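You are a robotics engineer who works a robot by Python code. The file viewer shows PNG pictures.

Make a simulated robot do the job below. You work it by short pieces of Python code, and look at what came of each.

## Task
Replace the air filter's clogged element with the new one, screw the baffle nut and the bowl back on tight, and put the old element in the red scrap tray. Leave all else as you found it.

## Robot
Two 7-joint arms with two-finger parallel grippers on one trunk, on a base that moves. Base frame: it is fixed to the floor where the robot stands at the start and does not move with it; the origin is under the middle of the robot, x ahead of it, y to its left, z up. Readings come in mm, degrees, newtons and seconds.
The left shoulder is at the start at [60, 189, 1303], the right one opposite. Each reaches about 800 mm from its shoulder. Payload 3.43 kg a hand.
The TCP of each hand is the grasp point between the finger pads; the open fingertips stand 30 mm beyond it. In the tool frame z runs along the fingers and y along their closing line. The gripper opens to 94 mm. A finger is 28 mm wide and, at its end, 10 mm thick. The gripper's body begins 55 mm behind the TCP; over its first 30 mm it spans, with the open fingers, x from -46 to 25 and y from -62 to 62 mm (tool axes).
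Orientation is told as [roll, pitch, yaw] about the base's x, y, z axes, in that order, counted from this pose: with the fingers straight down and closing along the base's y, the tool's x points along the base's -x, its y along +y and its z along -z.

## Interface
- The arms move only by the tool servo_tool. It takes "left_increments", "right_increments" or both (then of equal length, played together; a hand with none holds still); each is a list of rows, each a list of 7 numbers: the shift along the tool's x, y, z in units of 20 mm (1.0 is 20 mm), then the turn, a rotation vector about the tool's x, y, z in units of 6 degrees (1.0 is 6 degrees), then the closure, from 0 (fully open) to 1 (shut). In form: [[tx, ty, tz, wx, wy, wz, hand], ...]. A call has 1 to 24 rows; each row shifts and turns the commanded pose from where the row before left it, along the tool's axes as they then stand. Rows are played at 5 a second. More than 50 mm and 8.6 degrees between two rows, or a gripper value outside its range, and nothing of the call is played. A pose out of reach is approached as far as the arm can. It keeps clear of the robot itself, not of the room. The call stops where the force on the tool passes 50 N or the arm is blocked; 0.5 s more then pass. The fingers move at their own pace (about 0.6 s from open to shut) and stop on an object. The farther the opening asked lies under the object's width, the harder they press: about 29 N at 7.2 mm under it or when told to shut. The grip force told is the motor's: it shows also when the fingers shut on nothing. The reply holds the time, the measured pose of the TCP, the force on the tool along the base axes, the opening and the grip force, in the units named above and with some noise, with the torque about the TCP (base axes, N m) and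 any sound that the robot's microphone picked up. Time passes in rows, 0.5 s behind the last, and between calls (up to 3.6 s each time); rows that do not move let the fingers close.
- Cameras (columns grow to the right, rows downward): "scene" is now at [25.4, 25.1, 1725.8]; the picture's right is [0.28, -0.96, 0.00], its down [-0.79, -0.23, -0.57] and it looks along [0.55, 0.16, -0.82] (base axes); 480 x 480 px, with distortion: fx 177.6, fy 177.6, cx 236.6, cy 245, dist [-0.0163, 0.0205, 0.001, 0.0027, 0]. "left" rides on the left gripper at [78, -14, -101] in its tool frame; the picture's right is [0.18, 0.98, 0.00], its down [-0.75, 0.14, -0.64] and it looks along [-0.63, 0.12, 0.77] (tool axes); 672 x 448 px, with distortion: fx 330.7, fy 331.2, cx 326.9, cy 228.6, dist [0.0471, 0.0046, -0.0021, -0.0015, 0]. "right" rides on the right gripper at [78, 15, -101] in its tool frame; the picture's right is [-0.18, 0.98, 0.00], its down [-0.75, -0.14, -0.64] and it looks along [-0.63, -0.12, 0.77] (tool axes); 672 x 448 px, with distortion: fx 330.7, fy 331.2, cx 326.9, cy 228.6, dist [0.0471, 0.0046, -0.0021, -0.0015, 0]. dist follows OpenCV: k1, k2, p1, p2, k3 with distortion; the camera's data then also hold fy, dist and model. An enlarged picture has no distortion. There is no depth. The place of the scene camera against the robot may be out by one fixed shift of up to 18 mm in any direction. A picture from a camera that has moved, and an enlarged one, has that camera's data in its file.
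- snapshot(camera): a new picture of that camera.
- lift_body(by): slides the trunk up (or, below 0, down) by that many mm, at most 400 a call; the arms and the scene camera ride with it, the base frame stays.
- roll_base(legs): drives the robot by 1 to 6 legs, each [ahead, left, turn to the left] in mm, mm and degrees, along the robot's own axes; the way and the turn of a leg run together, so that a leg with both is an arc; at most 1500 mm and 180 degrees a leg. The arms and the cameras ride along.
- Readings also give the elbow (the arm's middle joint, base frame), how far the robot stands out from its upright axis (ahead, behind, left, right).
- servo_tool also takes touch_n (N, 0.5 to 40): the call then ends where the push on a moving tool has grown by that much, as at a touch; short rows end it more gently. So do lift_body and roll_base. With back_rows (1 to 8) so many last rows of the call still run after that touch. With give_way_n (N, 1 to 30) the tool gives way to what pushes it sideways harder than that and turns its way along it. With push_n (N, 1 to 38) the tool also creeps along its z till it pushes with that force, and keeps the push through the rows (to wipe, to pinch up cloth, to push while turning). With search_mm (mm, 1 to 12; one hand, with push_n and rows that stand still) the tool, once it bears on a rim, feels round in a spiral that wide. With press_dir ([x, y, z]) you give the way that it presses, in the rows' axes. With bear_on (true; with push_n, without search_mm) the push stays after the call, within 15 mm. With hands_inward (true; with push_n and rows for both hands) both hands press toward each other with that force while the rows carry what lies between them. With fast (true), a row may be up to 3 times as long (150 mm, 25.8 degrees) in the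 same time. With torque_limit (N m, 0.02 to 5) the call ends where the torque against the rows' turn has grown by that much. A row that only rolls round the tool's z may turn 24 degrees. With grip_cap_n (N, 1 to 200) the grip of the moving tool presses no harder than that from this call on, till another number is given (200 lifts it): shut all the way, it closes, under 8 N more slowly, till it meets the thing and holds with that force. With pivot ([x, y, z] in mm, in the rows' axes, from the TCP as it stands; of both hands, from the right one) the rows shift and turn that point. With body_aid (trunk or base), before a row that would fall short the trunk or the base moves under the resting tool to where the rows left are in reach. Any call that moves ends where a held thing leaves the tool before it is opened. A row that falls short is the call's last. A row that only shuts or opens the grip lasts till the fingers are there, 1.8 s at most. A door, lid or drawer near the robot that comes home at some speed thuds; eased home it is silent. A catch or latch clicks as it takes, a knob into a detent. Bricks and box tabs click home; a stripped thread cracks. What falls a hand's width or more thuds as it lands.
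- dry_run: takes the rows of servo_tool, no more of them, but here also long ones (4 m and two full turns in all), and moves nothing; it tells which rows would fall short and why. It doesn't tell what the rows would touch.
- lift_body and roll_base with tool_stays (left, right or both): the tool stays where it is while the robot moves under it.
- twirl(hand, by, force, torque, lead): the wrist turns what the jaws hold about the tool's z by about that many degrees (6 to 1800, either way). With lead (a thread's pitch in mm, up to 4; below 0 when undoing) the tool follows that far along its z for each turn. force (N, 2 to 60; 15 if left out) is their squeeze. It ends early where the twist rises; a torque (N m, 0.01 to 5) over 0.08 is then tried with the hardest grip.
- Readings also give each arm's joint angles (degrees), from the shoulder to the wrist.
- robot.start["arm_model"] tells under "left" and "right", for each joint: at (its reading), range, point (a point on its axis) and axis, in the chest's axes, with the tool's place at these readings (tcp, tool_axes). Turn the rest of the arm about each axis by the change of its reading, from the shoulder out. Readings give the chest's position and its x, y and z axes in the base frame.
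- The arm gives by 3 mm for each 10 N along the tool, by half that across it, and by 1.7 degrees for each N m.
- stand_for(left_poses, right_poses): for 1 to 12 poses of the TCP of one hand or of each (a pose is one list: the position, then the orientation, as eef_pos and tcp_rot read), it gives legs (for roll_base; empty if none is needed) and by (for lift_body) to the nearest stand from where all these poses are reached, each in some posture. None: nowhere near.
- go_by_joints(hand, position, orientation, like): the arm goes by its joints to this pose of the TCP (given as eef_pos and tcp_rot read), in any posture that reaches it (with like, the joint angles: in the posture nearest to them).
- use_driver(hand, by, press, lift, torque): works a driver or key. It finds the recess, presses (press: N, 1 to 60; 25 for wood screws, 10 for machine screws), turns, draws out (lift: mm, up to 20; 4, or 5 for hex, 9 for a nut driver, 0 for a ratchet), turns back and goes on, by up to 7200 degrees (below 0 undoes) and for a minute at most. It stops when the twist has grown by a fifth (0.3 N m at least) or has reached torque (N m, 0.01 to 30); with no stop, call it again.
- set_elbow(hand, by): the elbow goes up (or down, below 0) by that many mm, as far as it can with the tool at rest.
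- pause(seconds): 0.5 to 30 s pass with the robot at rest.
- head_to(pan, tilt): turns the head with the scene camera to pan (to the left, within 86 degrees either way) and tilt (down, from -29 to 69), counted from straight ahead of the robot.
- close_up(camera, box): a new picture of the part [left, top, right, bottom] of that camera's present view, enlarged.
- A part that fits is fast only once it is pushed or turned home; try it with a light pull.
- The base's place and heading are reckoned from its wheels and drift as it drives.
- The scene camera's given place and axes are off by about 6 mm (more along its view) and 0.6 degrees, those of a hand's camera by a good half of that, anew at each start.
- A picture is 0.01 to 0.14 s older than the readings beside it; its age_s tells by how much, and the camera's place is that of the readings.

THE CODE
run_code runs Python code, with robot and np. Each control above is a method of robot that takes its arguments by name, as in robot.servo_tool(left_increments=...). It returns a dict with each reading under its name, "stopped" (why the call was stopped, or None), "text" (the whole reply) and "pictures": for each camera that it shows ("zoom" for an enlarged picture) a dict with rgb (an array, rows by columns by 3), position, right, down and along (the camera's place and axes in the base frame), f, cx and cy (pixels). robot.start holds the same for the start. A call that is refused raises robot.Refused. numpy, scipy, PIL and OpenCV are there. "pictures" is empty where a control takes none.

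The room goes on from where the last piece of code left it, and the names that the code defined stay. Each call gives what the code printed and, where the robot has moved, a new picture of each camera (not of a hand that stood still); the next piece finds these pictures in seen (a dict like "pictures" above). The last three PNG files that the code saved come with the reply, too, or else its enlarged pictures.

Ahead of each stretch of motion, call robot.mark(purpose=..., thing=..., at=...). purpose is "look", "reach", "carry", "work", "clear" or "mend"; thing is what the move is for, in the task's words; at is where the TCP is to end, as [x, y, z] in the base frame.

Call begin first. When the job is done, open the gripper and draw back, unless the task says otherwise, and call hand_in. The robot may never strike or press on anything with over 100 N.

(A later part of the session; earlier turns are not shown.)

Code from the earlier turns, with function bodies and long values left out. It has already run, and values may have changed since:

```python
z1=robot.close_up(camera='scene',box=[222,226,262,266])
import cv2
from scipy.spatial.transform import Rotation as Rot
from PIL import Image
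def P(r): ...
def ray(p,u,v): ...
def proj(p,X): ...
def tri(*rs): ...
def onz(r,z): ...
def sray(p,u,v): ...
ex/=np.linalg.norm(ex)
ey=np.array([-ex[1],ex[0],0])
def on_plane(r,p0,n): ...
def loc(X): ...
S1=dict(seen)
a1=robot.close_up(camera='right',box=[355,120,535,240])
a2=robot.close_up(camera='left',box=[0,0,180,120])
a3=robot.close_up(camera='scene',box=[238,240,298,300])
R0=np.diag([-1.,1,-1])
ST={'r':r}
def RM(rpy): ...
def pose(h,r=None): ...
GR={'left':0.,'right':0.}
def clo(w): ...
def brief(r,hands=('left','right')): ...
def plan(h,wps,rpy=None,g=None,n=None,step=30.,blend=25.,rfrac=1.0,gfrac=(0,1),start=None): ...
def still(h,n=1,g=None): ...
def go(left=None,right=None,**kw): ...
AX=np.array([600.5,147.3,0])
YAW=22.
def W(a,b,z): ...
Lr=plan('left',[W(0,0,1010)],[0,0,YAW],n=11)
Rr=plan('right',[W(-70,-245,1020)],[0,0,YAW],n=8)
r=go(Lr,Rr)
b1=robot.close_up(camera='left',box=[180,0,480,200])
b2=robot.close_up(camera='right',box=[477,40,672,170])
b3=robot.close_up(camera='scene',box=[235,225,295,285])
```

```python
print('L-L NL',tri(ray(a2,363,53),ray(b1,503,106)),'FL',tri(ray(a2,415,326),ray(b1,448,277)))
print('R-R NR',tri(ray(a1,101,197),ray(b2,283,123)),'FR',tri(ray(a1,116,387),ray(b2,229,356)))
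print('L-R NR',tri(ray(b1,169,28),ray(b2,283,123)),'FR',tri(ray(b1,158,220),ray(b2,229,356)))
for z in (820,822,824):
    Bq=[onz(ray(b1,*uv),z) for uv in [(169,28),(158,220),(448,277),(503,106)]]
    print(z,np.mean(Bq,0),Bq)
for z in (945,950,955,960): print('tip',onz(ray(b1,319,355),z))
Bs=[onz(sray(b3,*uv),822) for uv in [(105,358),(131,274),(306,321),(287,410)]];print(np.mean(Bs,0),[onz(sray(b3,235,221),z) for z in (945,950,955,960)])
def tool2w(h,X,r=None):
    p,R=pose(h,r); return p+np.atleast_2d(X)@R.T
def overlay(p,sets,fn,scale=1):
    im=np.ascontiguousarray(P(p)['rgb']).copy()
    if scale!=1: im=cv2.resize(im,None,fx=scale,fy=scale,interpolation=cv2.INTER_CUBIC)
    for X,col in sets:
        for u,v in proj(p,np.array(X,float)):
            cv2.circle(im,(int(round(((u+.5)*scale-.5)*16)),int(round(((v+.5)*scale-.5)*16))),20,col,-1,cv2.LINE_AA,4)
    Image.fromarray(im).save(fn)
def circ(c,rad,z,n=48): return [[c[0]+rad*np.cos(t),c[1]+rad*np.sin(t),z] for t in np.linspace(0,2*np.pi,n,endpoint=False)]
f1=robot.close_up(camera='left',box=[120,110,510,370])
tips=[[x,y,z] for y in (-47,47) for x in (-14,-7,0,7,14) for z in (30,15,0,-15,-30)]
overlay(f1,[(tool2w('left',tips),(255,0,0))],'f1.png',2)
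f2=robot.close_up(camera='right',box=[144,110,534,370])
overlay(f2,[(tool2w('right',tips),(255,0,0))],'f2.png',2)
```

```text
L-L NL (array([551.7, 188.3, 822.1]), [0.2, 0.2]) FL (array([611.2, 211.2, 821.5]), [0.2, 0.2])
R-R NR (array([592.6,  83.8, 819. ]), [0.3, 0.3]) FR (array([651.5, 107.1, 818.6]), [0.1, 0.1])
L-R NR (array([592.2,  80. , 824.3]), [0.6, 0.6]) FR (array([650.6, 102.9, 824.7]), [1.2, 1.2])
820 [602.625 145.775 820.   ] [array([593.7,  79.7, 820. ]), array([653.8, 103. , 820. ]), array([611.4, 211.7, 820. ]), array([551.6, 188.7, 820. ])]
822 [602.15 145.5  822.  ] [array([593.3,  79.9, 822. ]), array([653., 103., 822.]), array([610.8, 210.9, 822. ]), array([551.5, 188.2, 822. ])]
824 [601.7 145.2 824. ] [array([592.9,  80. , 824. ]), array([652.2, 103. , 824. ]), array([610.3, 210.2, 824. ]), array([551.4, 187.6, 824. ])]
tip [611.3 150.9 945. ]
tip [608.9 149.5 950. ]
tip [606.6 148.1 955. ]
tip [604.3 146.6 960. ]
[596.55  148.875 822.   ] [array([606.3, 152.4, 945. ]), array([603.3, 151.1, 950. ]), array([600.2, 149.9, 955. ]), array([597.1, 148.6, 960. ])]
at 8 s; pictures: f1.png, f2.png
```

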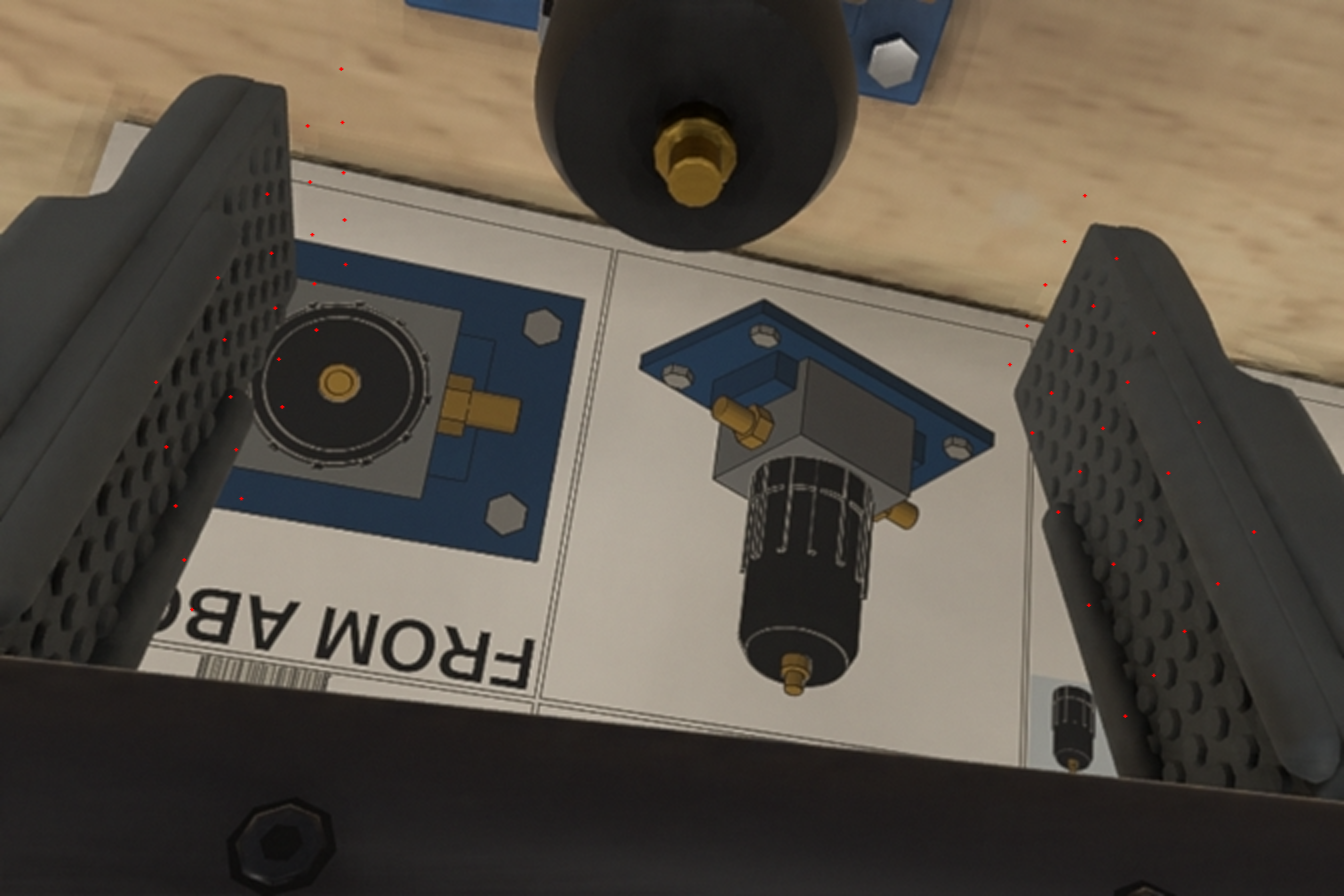

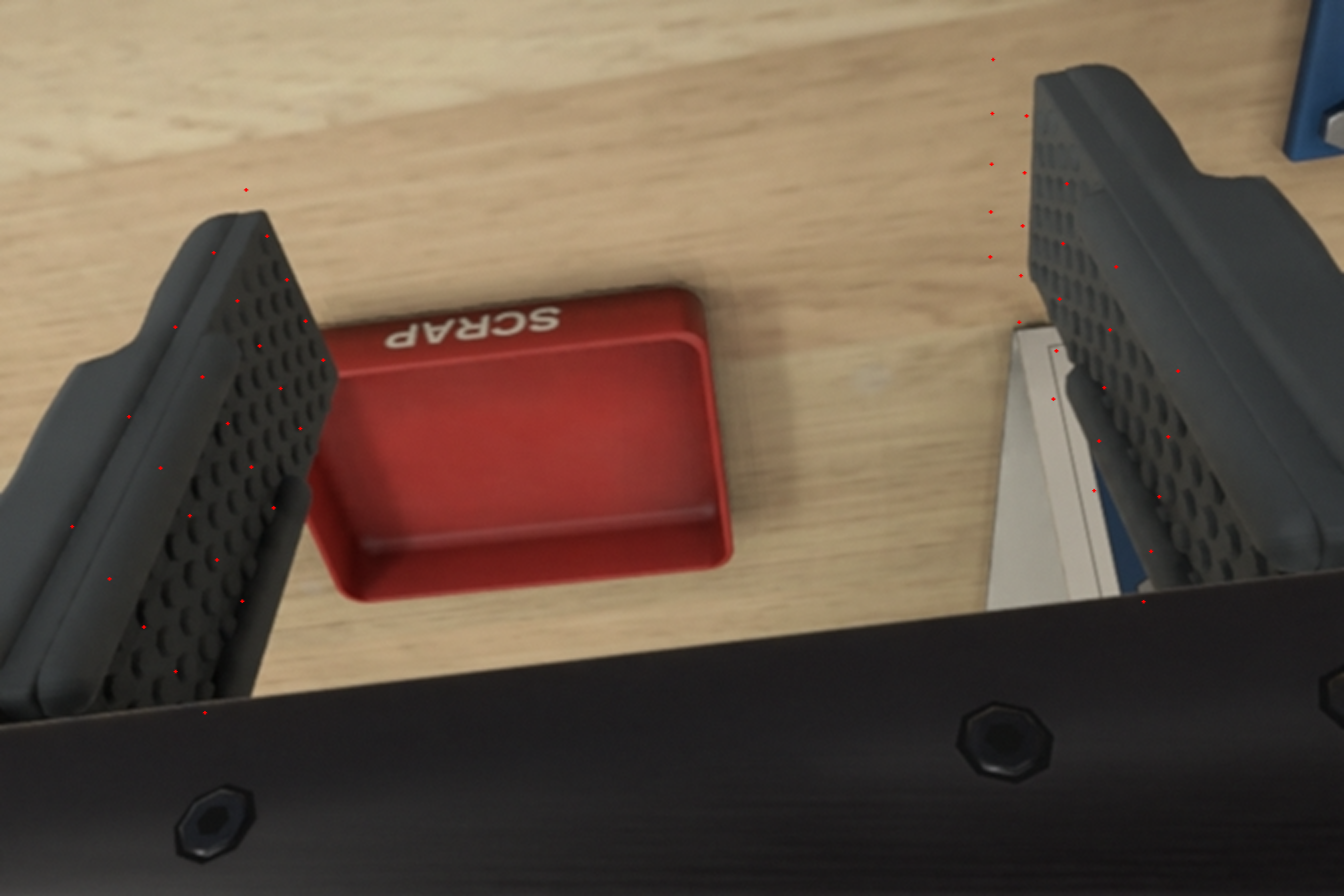

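```python
def toolray(h,p,u,v,r=None):
    o,d=ray(p,u,v); t,R=pose(h,r); return R.T@(o-t),R.T@d
for h,p,uvs in [('left',f1,[(286,88),(296,282),(1093,225),(1015,395)]),('right',f2,[(263,210),(338,378),(1036,77),(1030,272)])]:
    for z in (26,30,34,38):
        X=np.array([onz(toolray(h,p,(u+.5)/2-.5,(v+.5)/2-.5),z) for u,v in uvs]);print(h,z,X[:,:2].tolist(),X.mean(0).round(2))
    print(toolray(h,p,0,0)[0])
```

```text
left 26 [[12.3, -52.4], [-15.2, -52.4], [12.1, 47.9], [-16.4, 47.9]] [-1.8  -2.25 26.  ]
left 30 [[10.3, -53.6], [-18.2, -53.6], [10.0, 49.8], [-19.3, 49.8]] [-4.3 -1.9 30. ]
left 34 [[8.2, -54.8], [-21.1, -54.8], [7.9, 51.8], [-22.3, 51.8]] [-6.83 -1.5  34.  ]
left 38 [[6.2, -56.0], [-24.0, -56.0], [5.9, 53.7], [-25.3, 53.7]] [-9.3  -1.15 38.  ]
[  77.99100829  -14.14751937 -101.46403462]
right 26 [[12.8, -44.1], [-14.7, -44.2], [12.8, 51.0], [-14.6, 51.3]] [-0.92  3.5  26.  ]
right 30 [[10.7, -46.0], [-17.6, -46.0], [10.8, 52.1], [-17.5, 52.4]] [-3.4   3.12 30.  ]
right 34 [[8.7, -47.8], [-20.5, -47.9], [8.8, 53.3], [-20.4, 53.5]] [-5.85  2.78 34.  ]
right 38 [[6.7, -49.7], [-23.4, -49.7], [6.7, 54.4], [-23.3, 54.7]] [-8.32  2.42 38.  ]
[  76.74671731   14.93398637 -101.2402955 ]
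at 8 s; pictures: none, as the robot has not moved
```

```python
CL=np.array([602.15,145.5,0])
def oncyl(r,c,rad):
    o,d=r; a=d[:2]@d[:2]; b=2*(o[:2]-c[:2])@d[:2]; cc=(o[:2]-c[:2])@(o[:2]-c[:2])-rad**2
    t=(-b-np.sqrt(b*b-4*a*cc))/(2*a); return (o+t*d).round(1)
for nm,uv,rad in [('rim',(318,112),26),('ring',(318,127),26),('rib top',(342,162),27.5),('rib top',(287,165),27.5),('shoulder',(325,231),26)]:
    print(nm,oncyl(ray(b1,*uv),CL,rad))
overlay(b1,[(circ(CL,26,857),(255,0,0)),(circ(CL,26,897),(0,255,0)),(circ(CL,25,940),(0,255,255)),(circ(CL,3.5,965,12),(255,0,0))],'f1.png',2)
```

```text
rim [580.9 130.6 860. ]
ring [580.8 130.7 878.1]
rib top [576.5 135.5 916.2]
rib top [584.5 124.4 916.1]
shoulder [579.6 132.5 960.6]
at 8 s; pictures: f1.png
```

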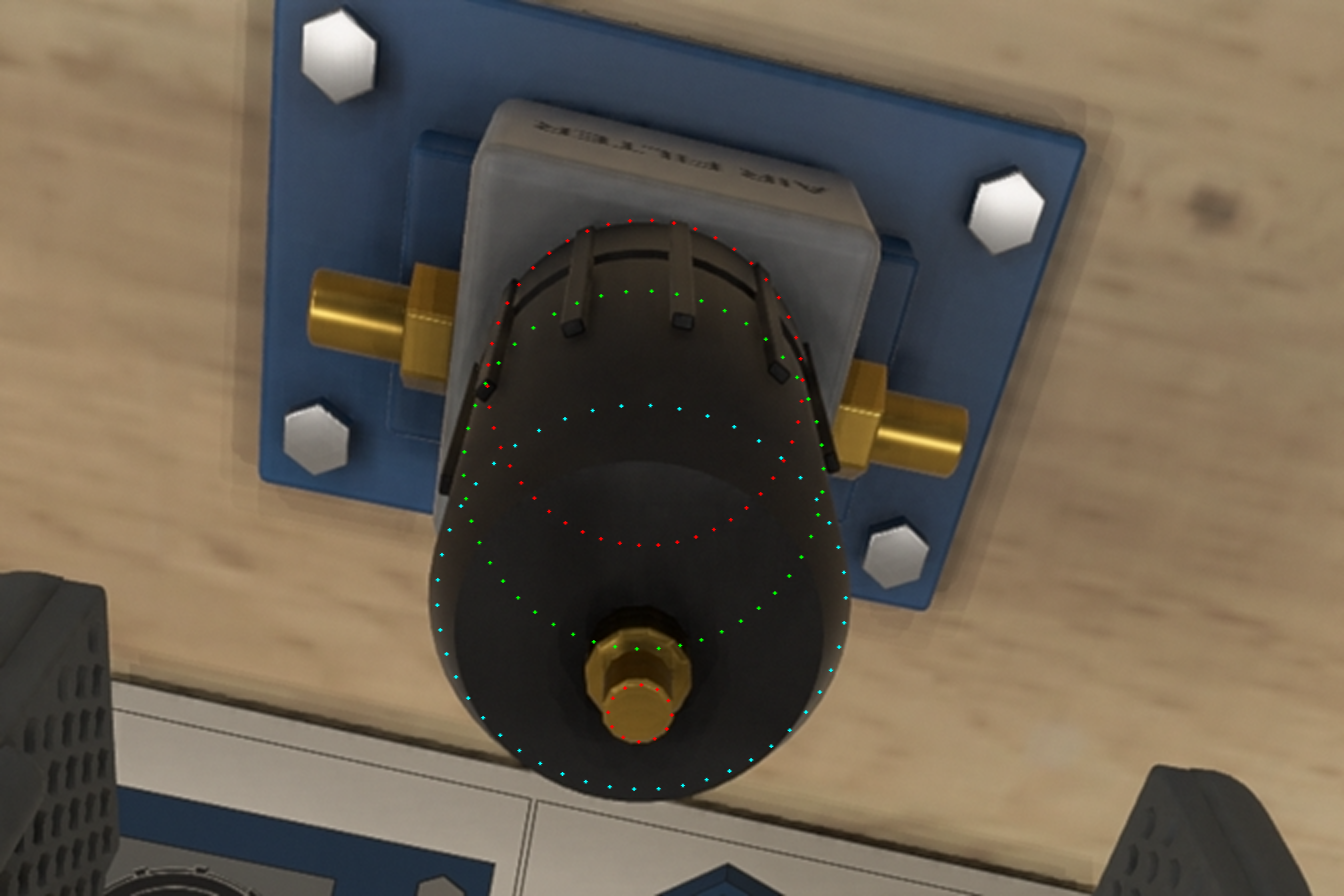

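```python
robot.mark(purpose='reach',thing='bowl',at=list(W(0,0,921)))
rows=plan('left',[W(0,0,921)],[0,0,YAW],g=clo(72),n=7)
r=go(rows)
r=go(still('left',4,1.0))
c1=robot.close_up(camera='left',box=[160,40,500,300])
```

```text
t 9.4 stopped: None
left [600.0, 147.8, 919.7] [0.2, 0.0, 21.8] F [0.3, 0.5, 0.9] T [-0.01, 0.0, 0.01] open 72.3 0.1 J [-22.6, 46.2, 20.8, 83.5, -0.3, 29.6, 22.5]
  >> ["left joints allow a turn about the tool's z of: [190.0, -150.0]"]
t 10.6 stopped: None
left [599.8, 147.8, 919.9] [0.2, 0.1, 21.8] F [-2.8, -1.9, 0.1] T [-0.02, -0.04, -0.03] open 54.2 29.1 J [-22.5, 46.2, 20.7, 83.4, -0.2, 29.7, 22.3]
  >> ["left joints allow a turn about the tool's z of: [190.0, -150.0]"]
at 11 s; pictures: scene, left, 036_zoom.png
```

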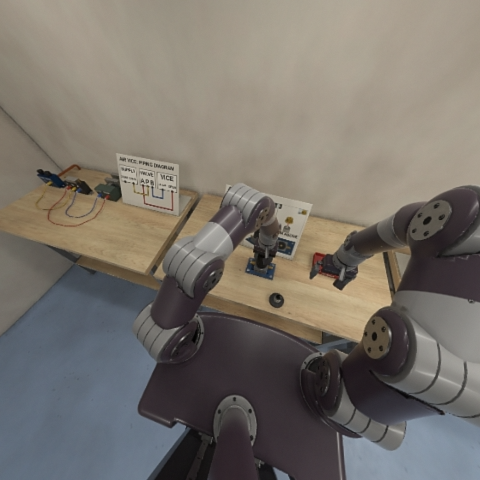

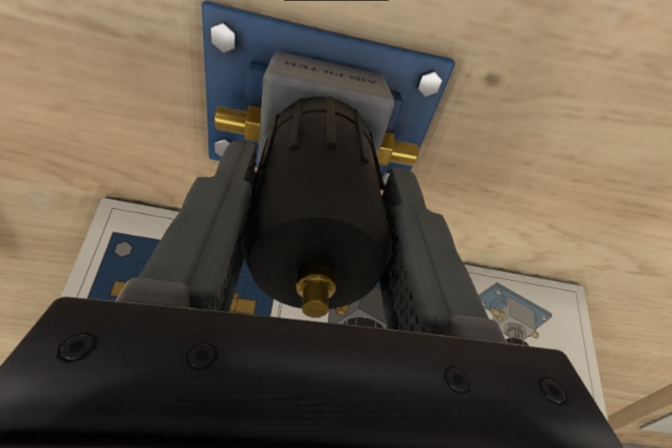

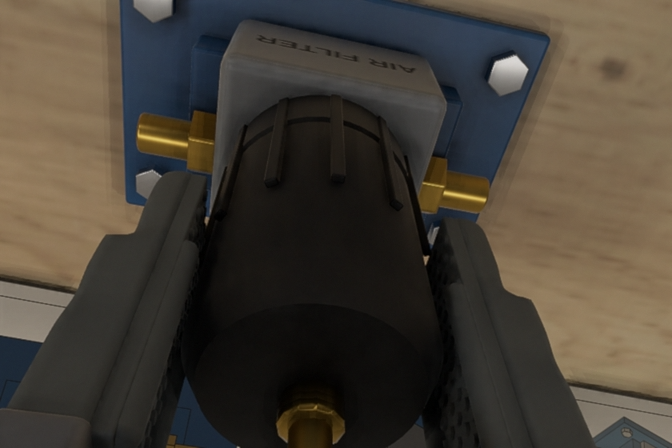

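```python
robot.mark(purpose='work',thing='bowl',at=list(W(0,0,921)))
def turn(h,deg,per=15,lead=0.,g=None):
    n=int(np.ceil(abs(deg)/per)); d=deg/n
    return [[0,0,lead*d/360/20,0,0,d/6,GR[h] if g is None else g] for _ in range(n)]
r=go(turn('left',-18,6,2)+turn('left',-72,18,2),torque_limit=2.5)
c2=robot.close_up(camera='left',box=[160,40,500,300])
```

```text
t 12.4 stopped: None
left [604.3, 145.1, 923.0] [-0.1, 0.3, 111.4] F [9.0, -5.8, -1.1] T [-0.29, 0.1, -0.07] open 54.2 29.0 J [-22.5, 45.8, 21.4, 82.7, 0.6, 29.8, 111.2]
  >> ["left joints allow a turn about the tool's z of: [280.0, -60.0]"]
at 12 s; pictures: scene, left, 039_zoom.png
```

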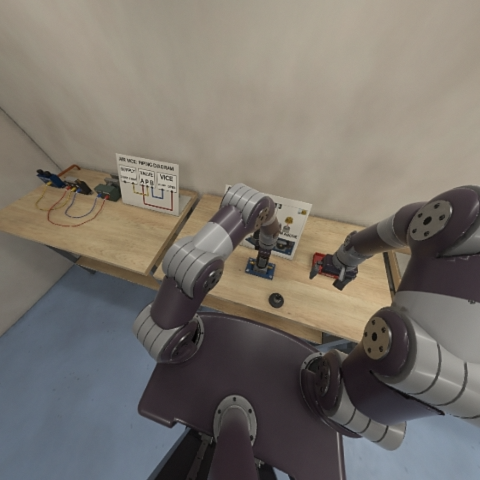

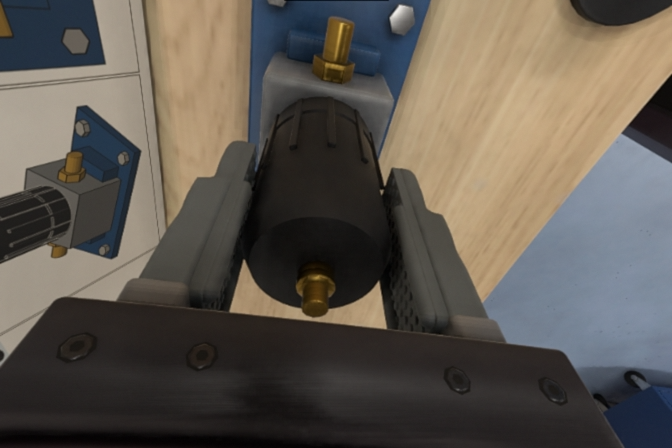

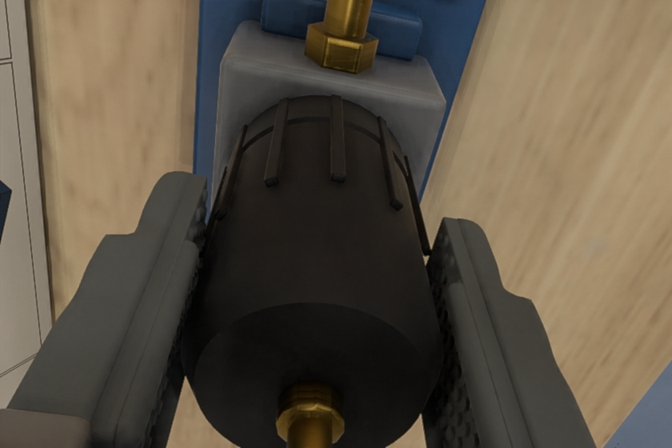

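```python
r2=ST['r']
c3=robot.close_up(camera='left',box=[240,0,440,133])
print(r2['chest position'],r2['chest axes'])
A_=np.array(P(c1)['rgb']).astype(float).mean(2);B_=np.array(P(c2)['rgb']).astype(float).mean(2)
im=np.stack([A_,B_,B_],2)*2.0
Image.fromarray(cv2.resize(np.clip(im,0,255).astype(np.uint8),None,fx=2,fy=2,interpolation=cv2.INTER_CUBIC)).save('f1.png')
Image.fromarray(P(c3)['rgb']).save('f2.png')
print('first',onz(ray(c1,508,73),822),onz(ray(c1,150,186),822))
print(P(c1)['position'],P(c2)['position'],P(c3)['position'])
```

```text
[181.3, -50.7, 1203.4] [[0.9261, 0.3774, -0.0032], [-0.3774, 0.9261, 0.0021], [0.0038, -0.0007, 1.0]]
first [551.4 186.4 822. ] [653.6 101.1 822. ]
[ 533.4  104.  1022.4] [ 645.3   78.5 1023.6] [ 645.3   78.5 1023.6]
at 12 s; pictures: f1.png, f2.png
```

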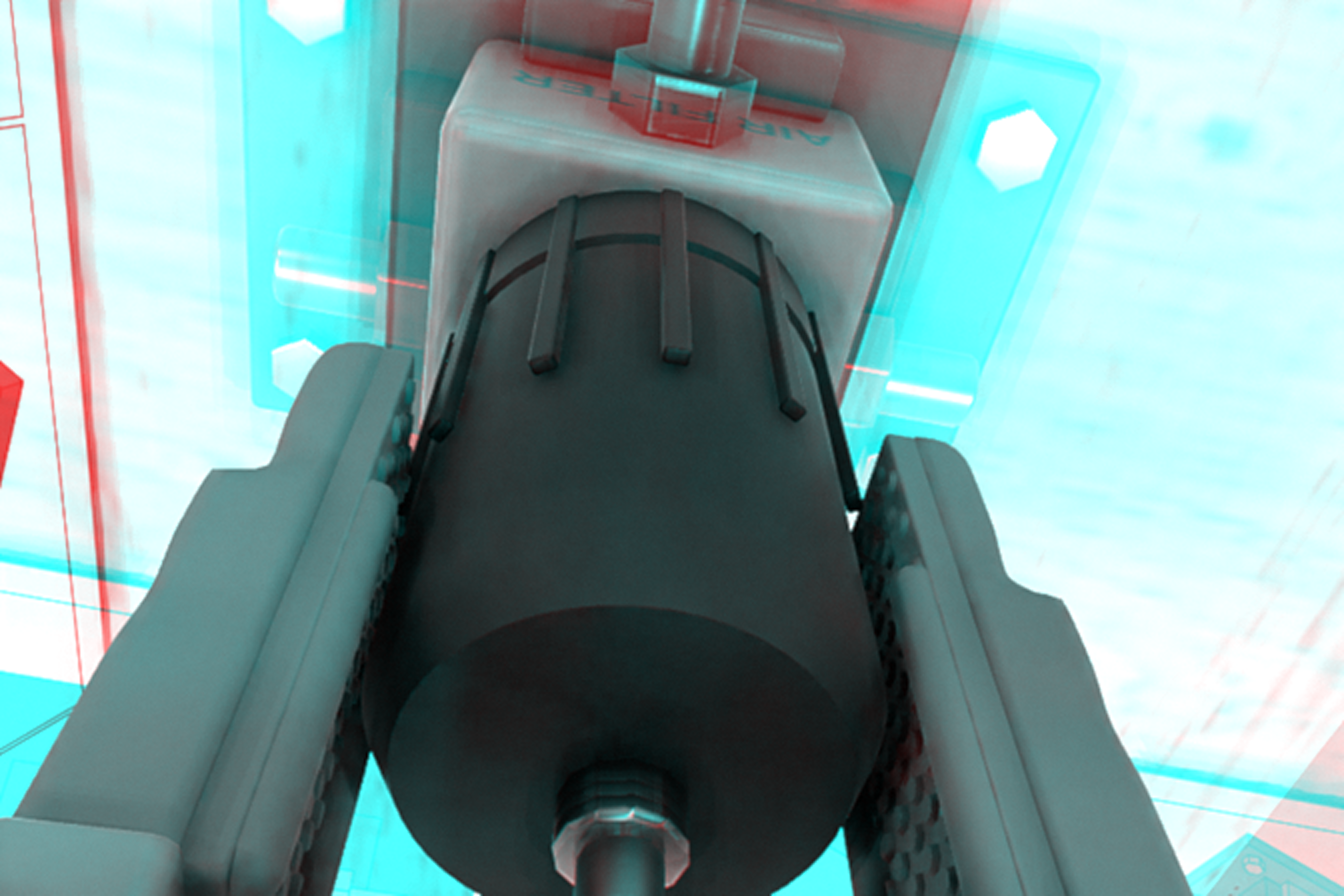

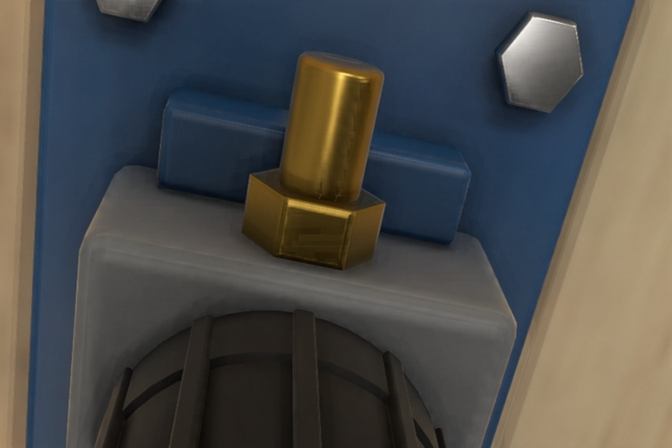

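```python
for i in range(5):
    s=robot.snapshot(camera='left'); p=s['pictures']['left']; print(p['position'],p['along'],[k for k in s if k not in('pictures',)])
print(s['text'])
print('NR now',onz(ray(c3,541,62),822))
print(robot.dry_run(left_increments=still('left'))['text'])
```

```text
[ 645.3   78.5 1023.6] [-0.3397  0.5401 -0.77  ] ['stopped', 'text', 'taken']
[ 645.3   78.5 1023.6] [-0.3397  0.5401 -0.77  ] ['stopped', 'text', 'taken']
[ 645.3   78.5 1023.6] [-0.3397  0.5401 -0.77  ] ['stopped', 'text', 'taken']
[ 645.3   78.5 1023.6] [-0.3397  0.5401 -0.77  ] ['stopped', 'text', 'taken']
[ 645.3   78.5 1023.6] [-0.3397  0.5401 -0.77  ] ['stopped', 'text', 'taken']
taken
NR now [597.3  81.9 822. ]
every row is in reach
at 12 s; pictures: scene
```

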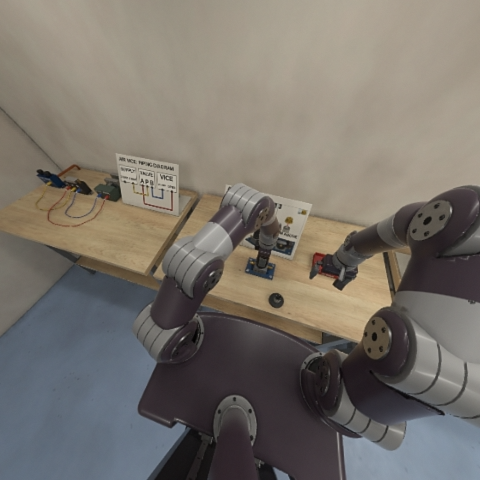

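```python
AX=np.array([602.9,148.4,0])
CMD={'left':(np.array([600.5,147.3,921.5]),RM([0,0,111.8]))}
def spin(h,deg,shift=(0,0,0),g=None,per=24,R=None):
    """roll about the tool's z with a shift (base axes) spread over the rows"""
    R=pose(h)[1] if R is None else R
    n=int(np.ceil(abs(deg)/per)); d=deg/n; rows=[]
    for k in range(n):
        rows.append([*map(float,R.T@np.array(shift,float)/n/20),0,0,d/6,GR[h] if g is None else g])
        R=R@Rot.from_euler('z',d,degrees=True).as_matrix()
    return rows
g=clo(66)
R=pose('left')[1]
rows=still('left',1,g)+[[*map(float,R.T@np.array([2.4,1.1,0])/20),0,0,0,g]]+spin('left',135,g=g)
r=go(rows)
```

```text
t 15.7 stopped: None
left [604.7, 148.2, 921.0] [-0.3, -0.1, -23.4] F [-0.4, -0.1, 0.1] T [0.0, 0.02, 0.0] open 65.9 0.1 J [-22.2, 45.7, 22.3, 81.6, 0.3, 30.3, -23.6]
  >> ["left joints allow a turn about the tool's z of: [150.0, -190.0]"]
at 16 s; pictures: scene, left
```

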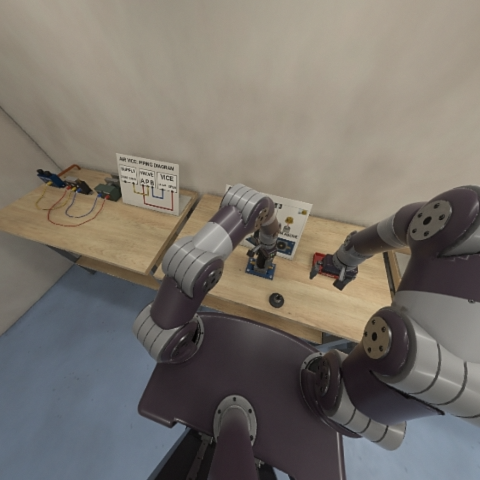

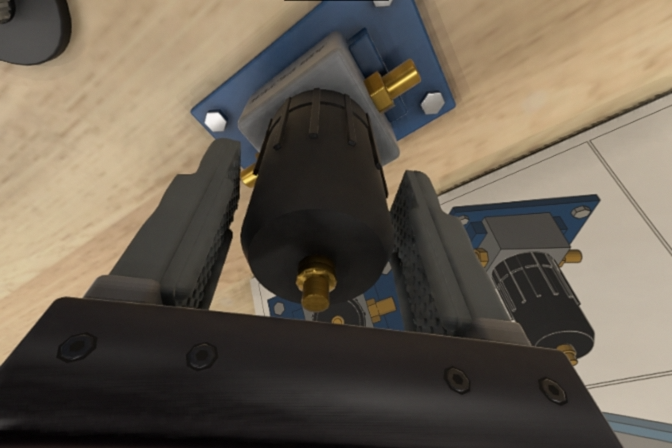

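```python
S3=dict(seen)
r=robot.twirl(hand='left',by=-1440,force=20,torque=0.6,lead=-2)
brief(r,['left']);
d1=robot.close_up(camera='left',box=[160,40,500,300])
d2=robot.close_up(camera='right',box=[477,40,672,170])
```

```text
t 86.1 stopped: None
left [603.0, 148.3, 928.4] [0.2, -0.4, 147.4] F [-0.2, 0.0, 0.6] T [-0.01, 0.01, 0.0] open 67.1 0.0 J [-22.4, 41.6, 28.9, 77.0, -0.2, 32.9, 147.7]
  >> ['fingers rolled: -1070.0', 'strokes: 7']
at 86 s; pictures: scene, left, 052_zoom.png, 053_zoom.png
```

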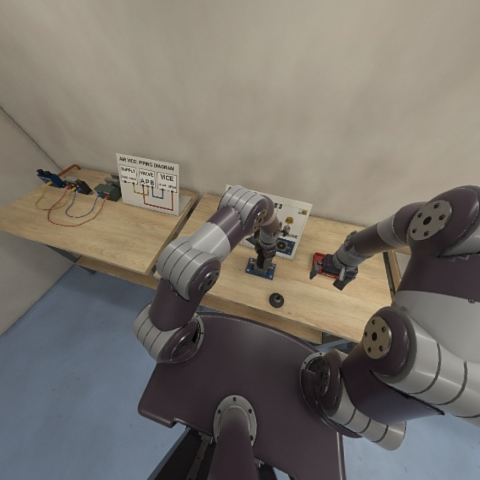

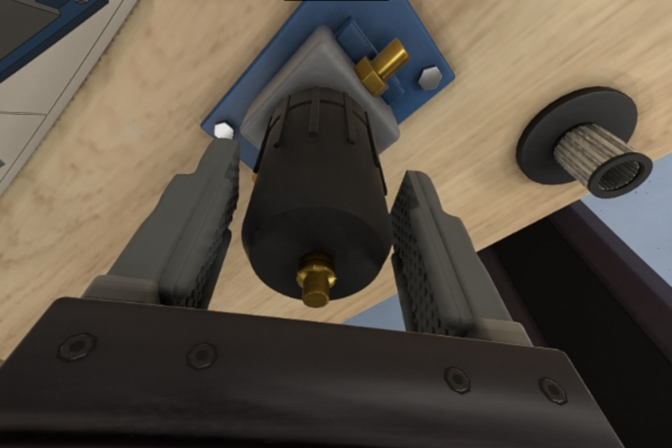

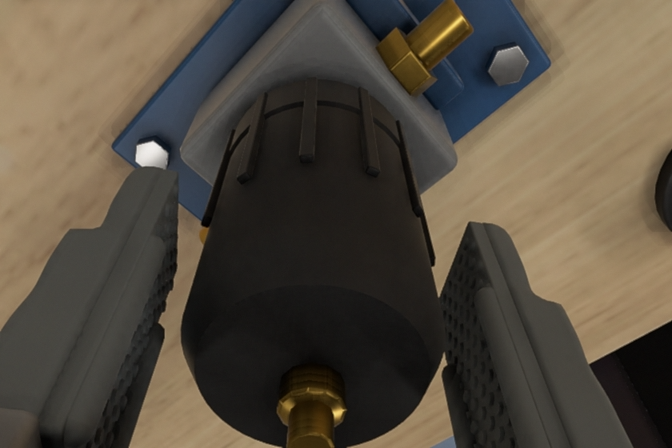

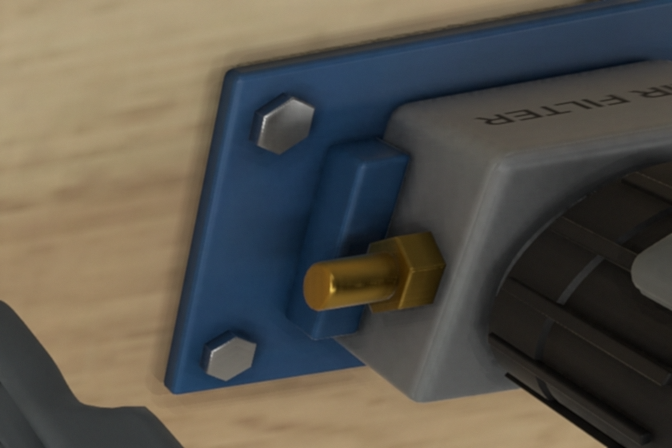

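```python
print(r['text'][-300:])
r=robot.twirl(hand='left',by=-900,force=20,torque=0.6,lead=-2)
brief(r,['left']);
d3=robot.close_up(camera='left',box=[160,40,500,300])
d4=robot.close_up(camera='right',box=[477,40,672,170])
```

```text
down, up): [-777.0, 213.0]
robot x, y, heading: [173.3, -48.6, 22.2]
stands out: [552.0, 247.0, 274.0, 286.0]
chest position: [178.8, -48.0, 1204.5]
chest axes: [[0.926, 0.3775, -0.0018], [-0.3775, 0.926, 0.0006], [0.0019, 0.0001, 1.0]]
head pan, tilt: [16.2, 54.8]
fingers rolled: -1070.0
strokes: 7
t 118.5 stopped: the twist at the wrist rose to the torque asked for
left [603.0, 148.1, 929.6] [0.1, 0.3, -0.5] F [-1.2, 0.0, 0.4] T [0.0, -0.02, -0.01] open 67.2 0.0 J [-22.4, 41.3, 29.1, 76.9, -0.3, 32.9, 0.0]
  >> ['fingers rolled: -197.0', 'strokes: 4', 'stopped: the twist at the wrist rose to the torque asked for']
at 118 s; pictures: scene, left, 056_zoom.png, 057_zoom.png
```

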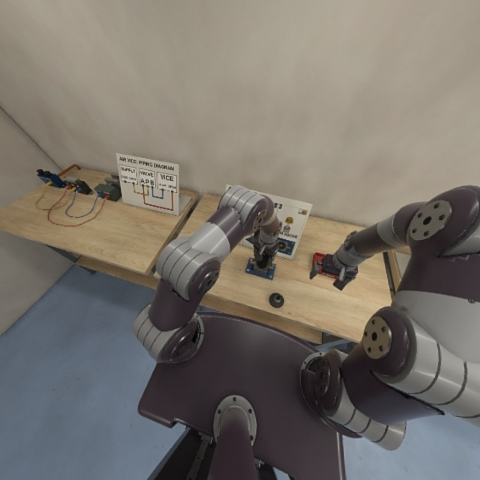

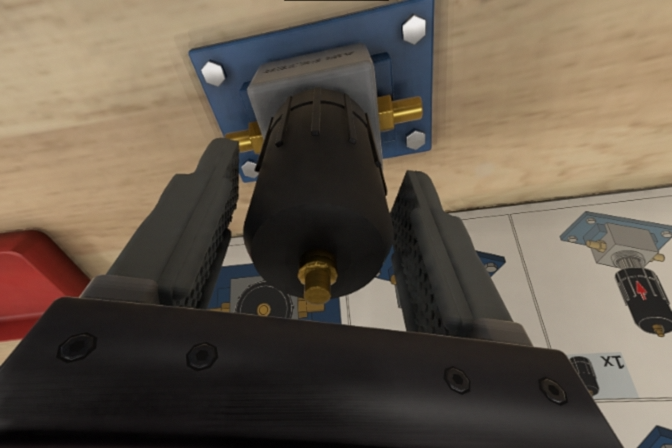

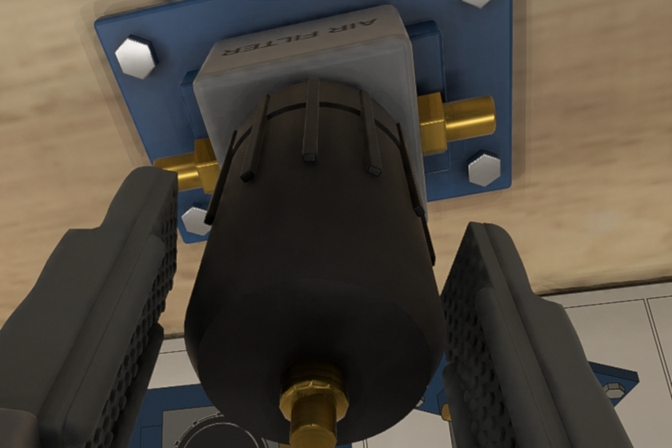

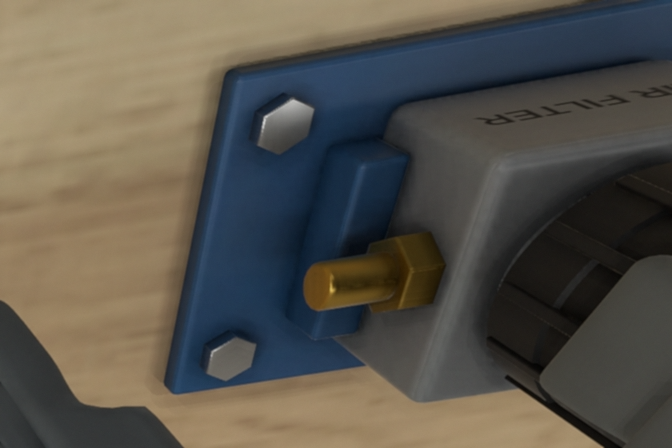

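```python
def cmp(pa,pb,fn,gain=2.0,sc=2):
    A_=np.array(P(pa)['rgb']).astype(float).mean(2);B_=np.array(P(pb)['rgb']).astype(float).mean(2)
    im=np.stack([A_,B_,B_],2)*gain
    Image.fromarray(cv2.resize(np.clip(im,0,255).astype(np.uint8),None,fx=sc,fy=sc,interpolation=cv2.INTER_CUBIC)).save(fn)
def show(p,fn,gamma=0.6,sc=2):
    im=(255*(np.array(P(p)['rgb'])/255.)**gamma).astype(np.uint8)
    Image.fromarray(cv2.resize(im,None,fx=sc,fy=sc,interpolation=cv2.INTER_CUBIC)).save(fn)
cmp(d1,d3,'f1.png',3)
cmp(d2,d4,'f2.png',2.5)
e=robot.close_up(camera='scene',box=[243,242,283,282]); show(e,'f3.png')
```

```text
at 118 s; pictures: f1.png, f2.png, f3.png
```

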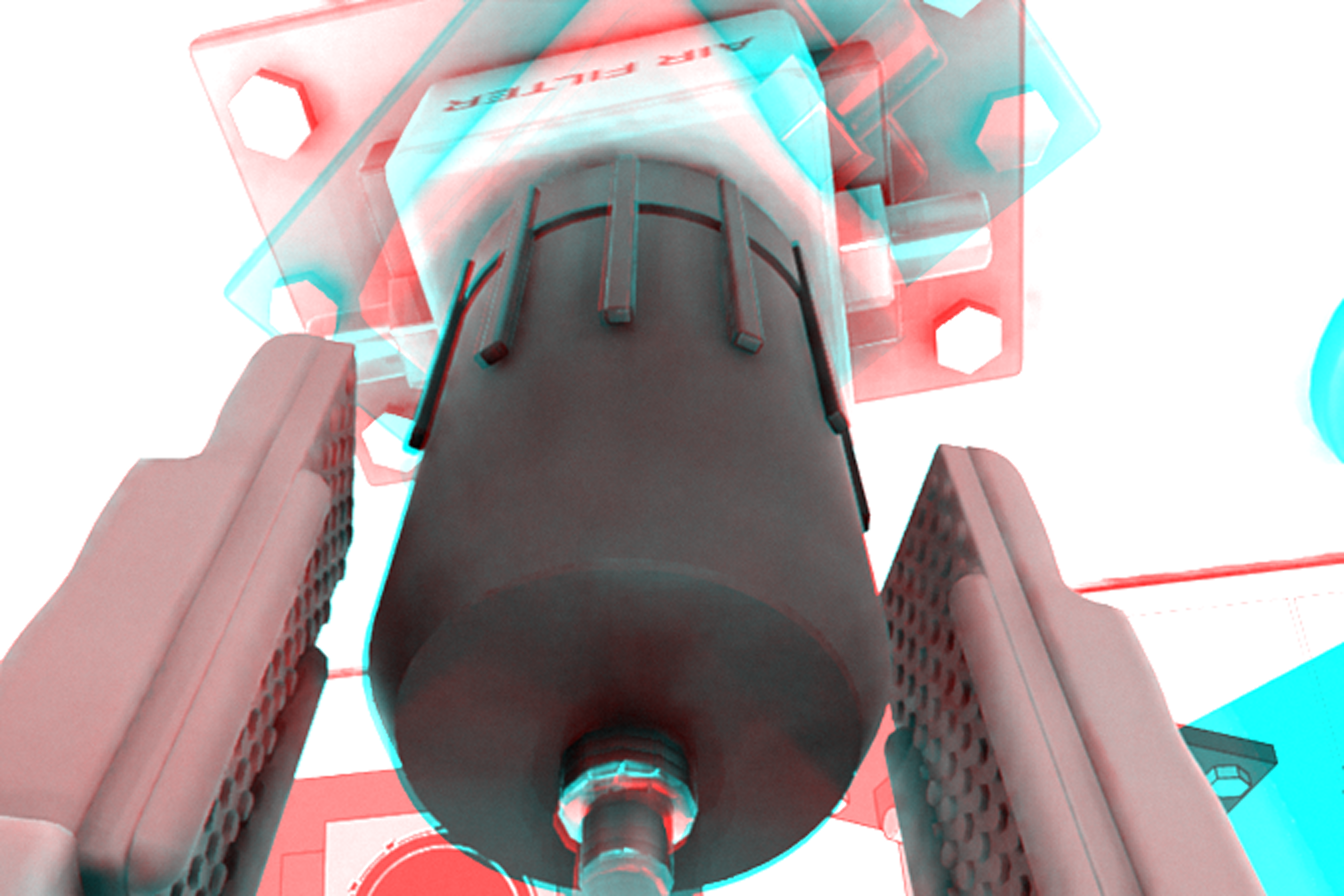

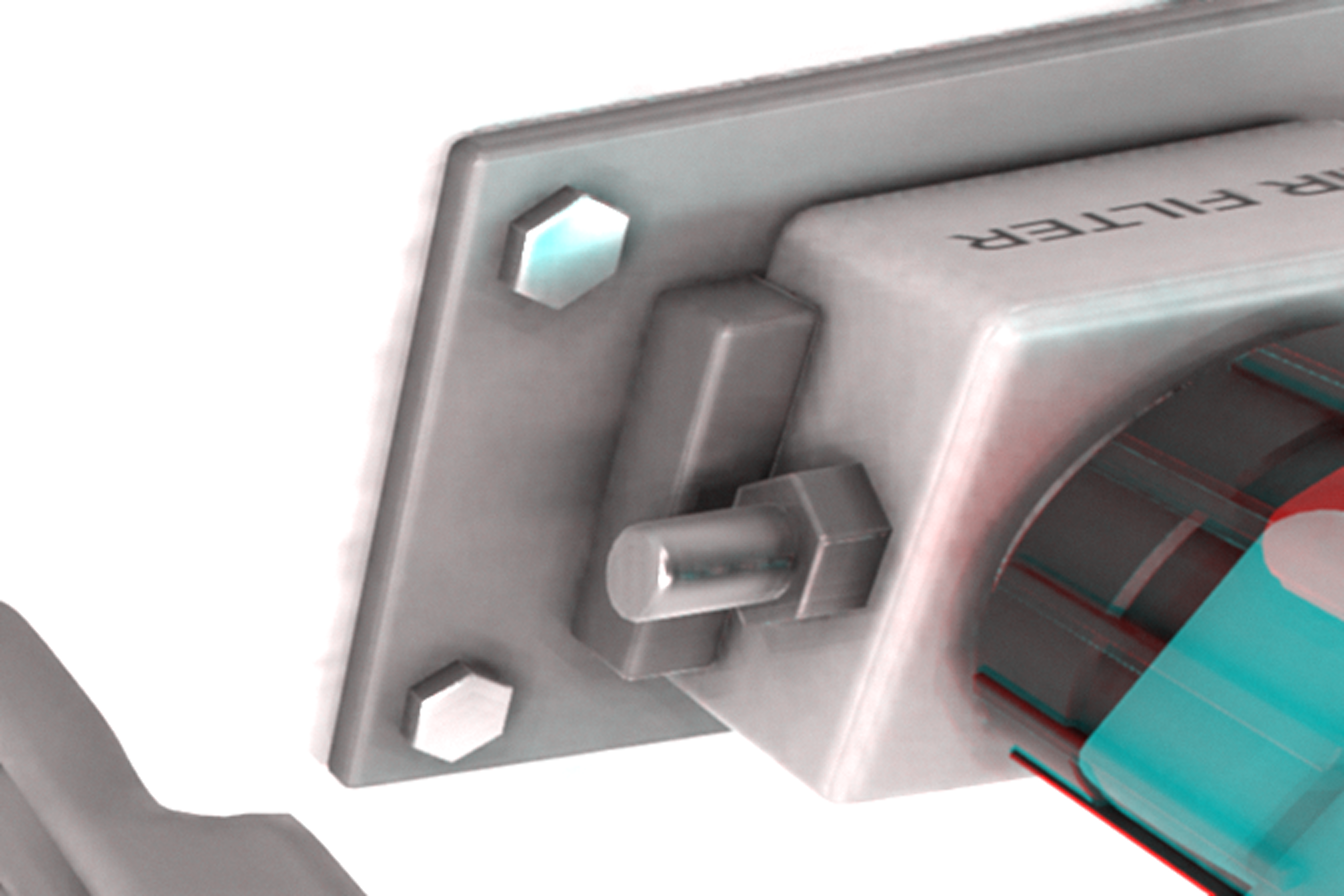

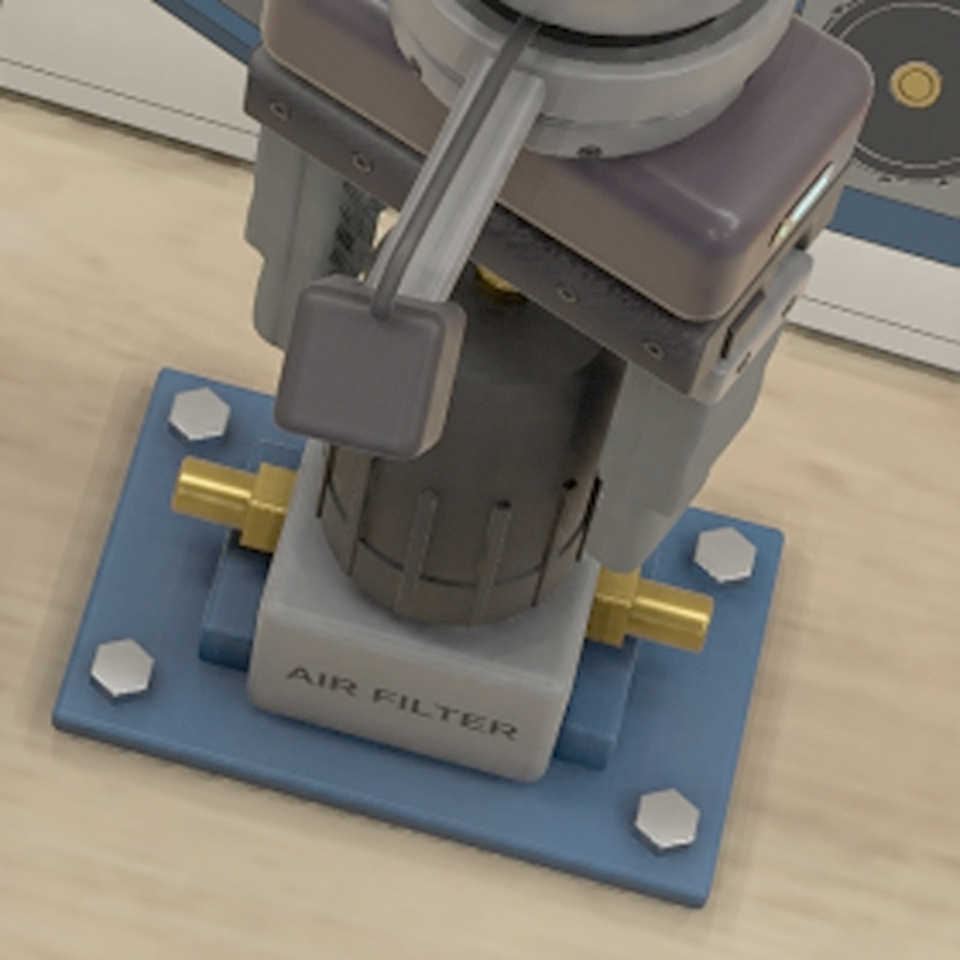

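```python
GR['left']=clo(67)
r=go(still('left',2,1.0))
r=go([[0,0,-0.1,0,0,0,1.0]]*4+still('left',2),touch_n=7)
d5=robot.close_up(camera='right',box=[477,40,672,170])
```

```text
t 119.5 stopped: None
left [604.3, 147.9, 929.8] [0.2, 0.1, -0.5] F [-0.4, 0.3, 0.6] T [-0.02, -0.09, 0.01] open 53.0 28.9 J [-22.5, 41.3, 29.1, 76.9, -0.4, 32.7, 0.2]
  >> ["left joints allow a turn about the tool's z of: [170.0, -170.0]"]
t 120.6 stopped: stopped in row 3 (left hand): the force on the tool changed by as much as was asked; the commanded pose now lies on the row's line, as far along as the tool got
left [604.3, 147.9, 929.8] [0.2, 0.2, -0.5] F [-0.4, -0.5, -0.3] T [-0.02, -0.1, -0.01] open 53.0 28.8 J [-22.4, 41.3, 29.1, 76.9, -0.4, 32.8, 0.1]
  >> ["left joints allow a turn about the tool's z of: [170.0, -170.0]", "stopped in row 3 (left hand): the force on the tool changed by as much as was asked; the commanded pose now lies on the row's line, as far along as the tool got"]
at 121 s; pictures: scene, left, 062_zoom.png
```

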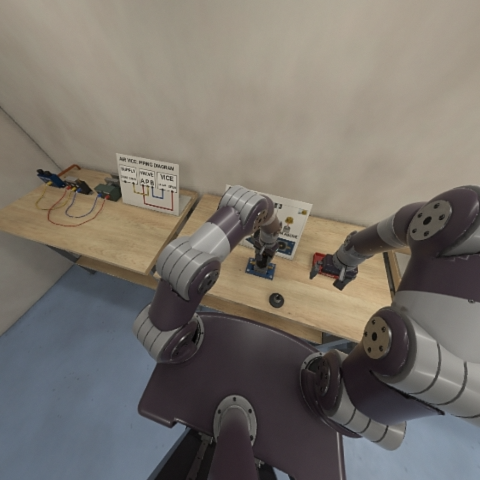

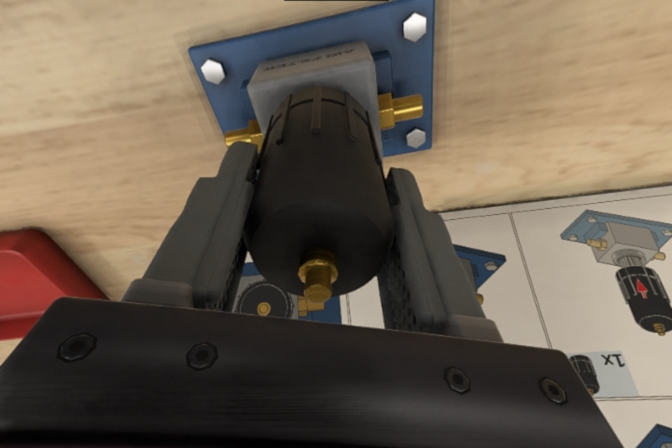

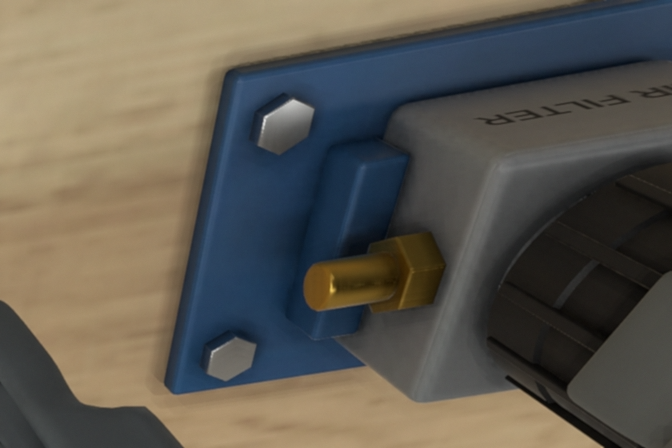

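```python
r=go(turn('left',-20,4,2),torque_limit=0.8)
d6=robot.close_up(camera='right',box=[477,40,672,170])
d7=robot.close_up(camera='left',box=[160,40,500,300])
```

```text
t 121.4 stopped: stopped in row 2 (left hand): the torque grew by the amount asked; the commanded pose is now the measured one
left [603.8, 147.9, 929.8] [0.2, 0.3, 0.5] F [-0.7, -0.2, -0.4] T [0.03, -0.04, -0.01] open 53.4 29.1 J [-22.4, 41.3, 29.1, 76.8, -0.4, 32.9, 1.1]
  >> ["left joints allow a turn about the tool's z of: [170.0, -170.0]", 'stopped in row 2 (left hand): the torque grew by the amount asked; the commanded pose is now the measured one']
at 121 s; pictures: scene, 065_zoom.png, 066_zoom.png
```

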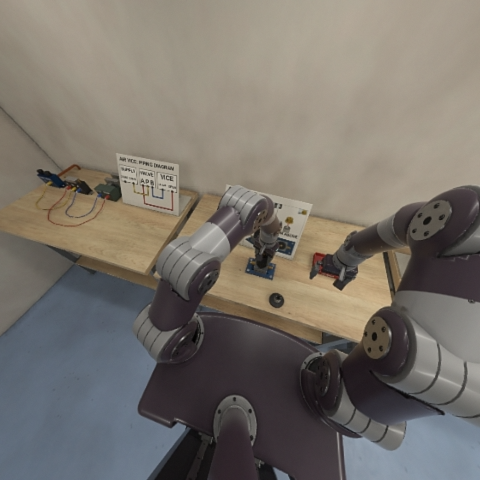

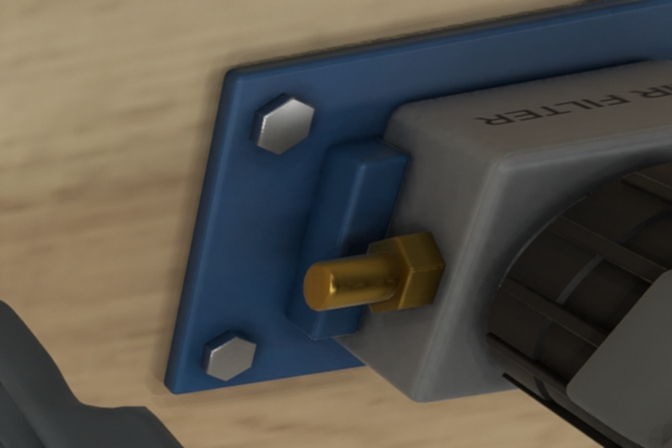

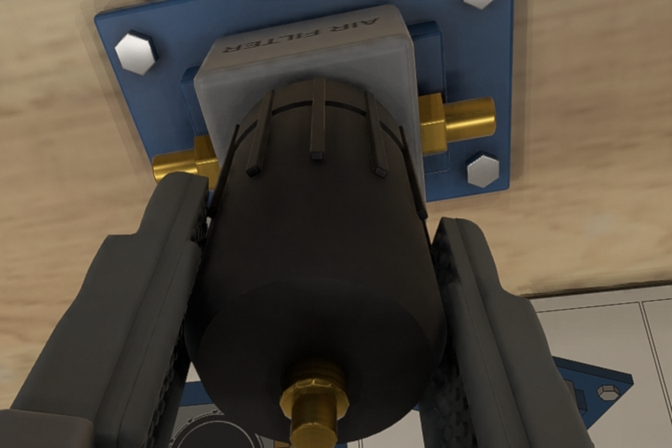

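```python
robot.mark(purpose='mend',thing='bowl',at=list(W(0,0,930)))
CR=np.array([600.5,149.4,0])
for nm,p,uv in [('start',b2,(530,305)),('d2',d2,(548,334)),('d4',d4,(548,334))]: print(nm,oncyl(ray(p,*uv),CR,25.5))
r=go(turn('left',12,3,0),torque_limit=0.7)
d8=robot.close_up(camera='right',box=[477,40,672,170])
d9=robot.close_up(camera='left',box=[160,40,500,300])
```

```text
start [608.3 125.1 873.1]
d2 [612.5 126.9 877.9]
d4 [612.5 126.9 877.9]
t 122.5 stopped: None
left [603.8, 147.8, 929.8] [0.2, 0.4, -11.6] F [-0.6, -0.1, -0.2] T [0.0, -0.03, 0.04] open 53.4 28.7 J [-22.5, 41.3, 29.1, 76.9, -0.5, 32.9, -10.8]
  >> ["left joints allow a turn about the tool's z of: [160.0, -180.0]"]
at 122 s; pictures: scene, left, 069_zoom.png, 070_zoom.png
```

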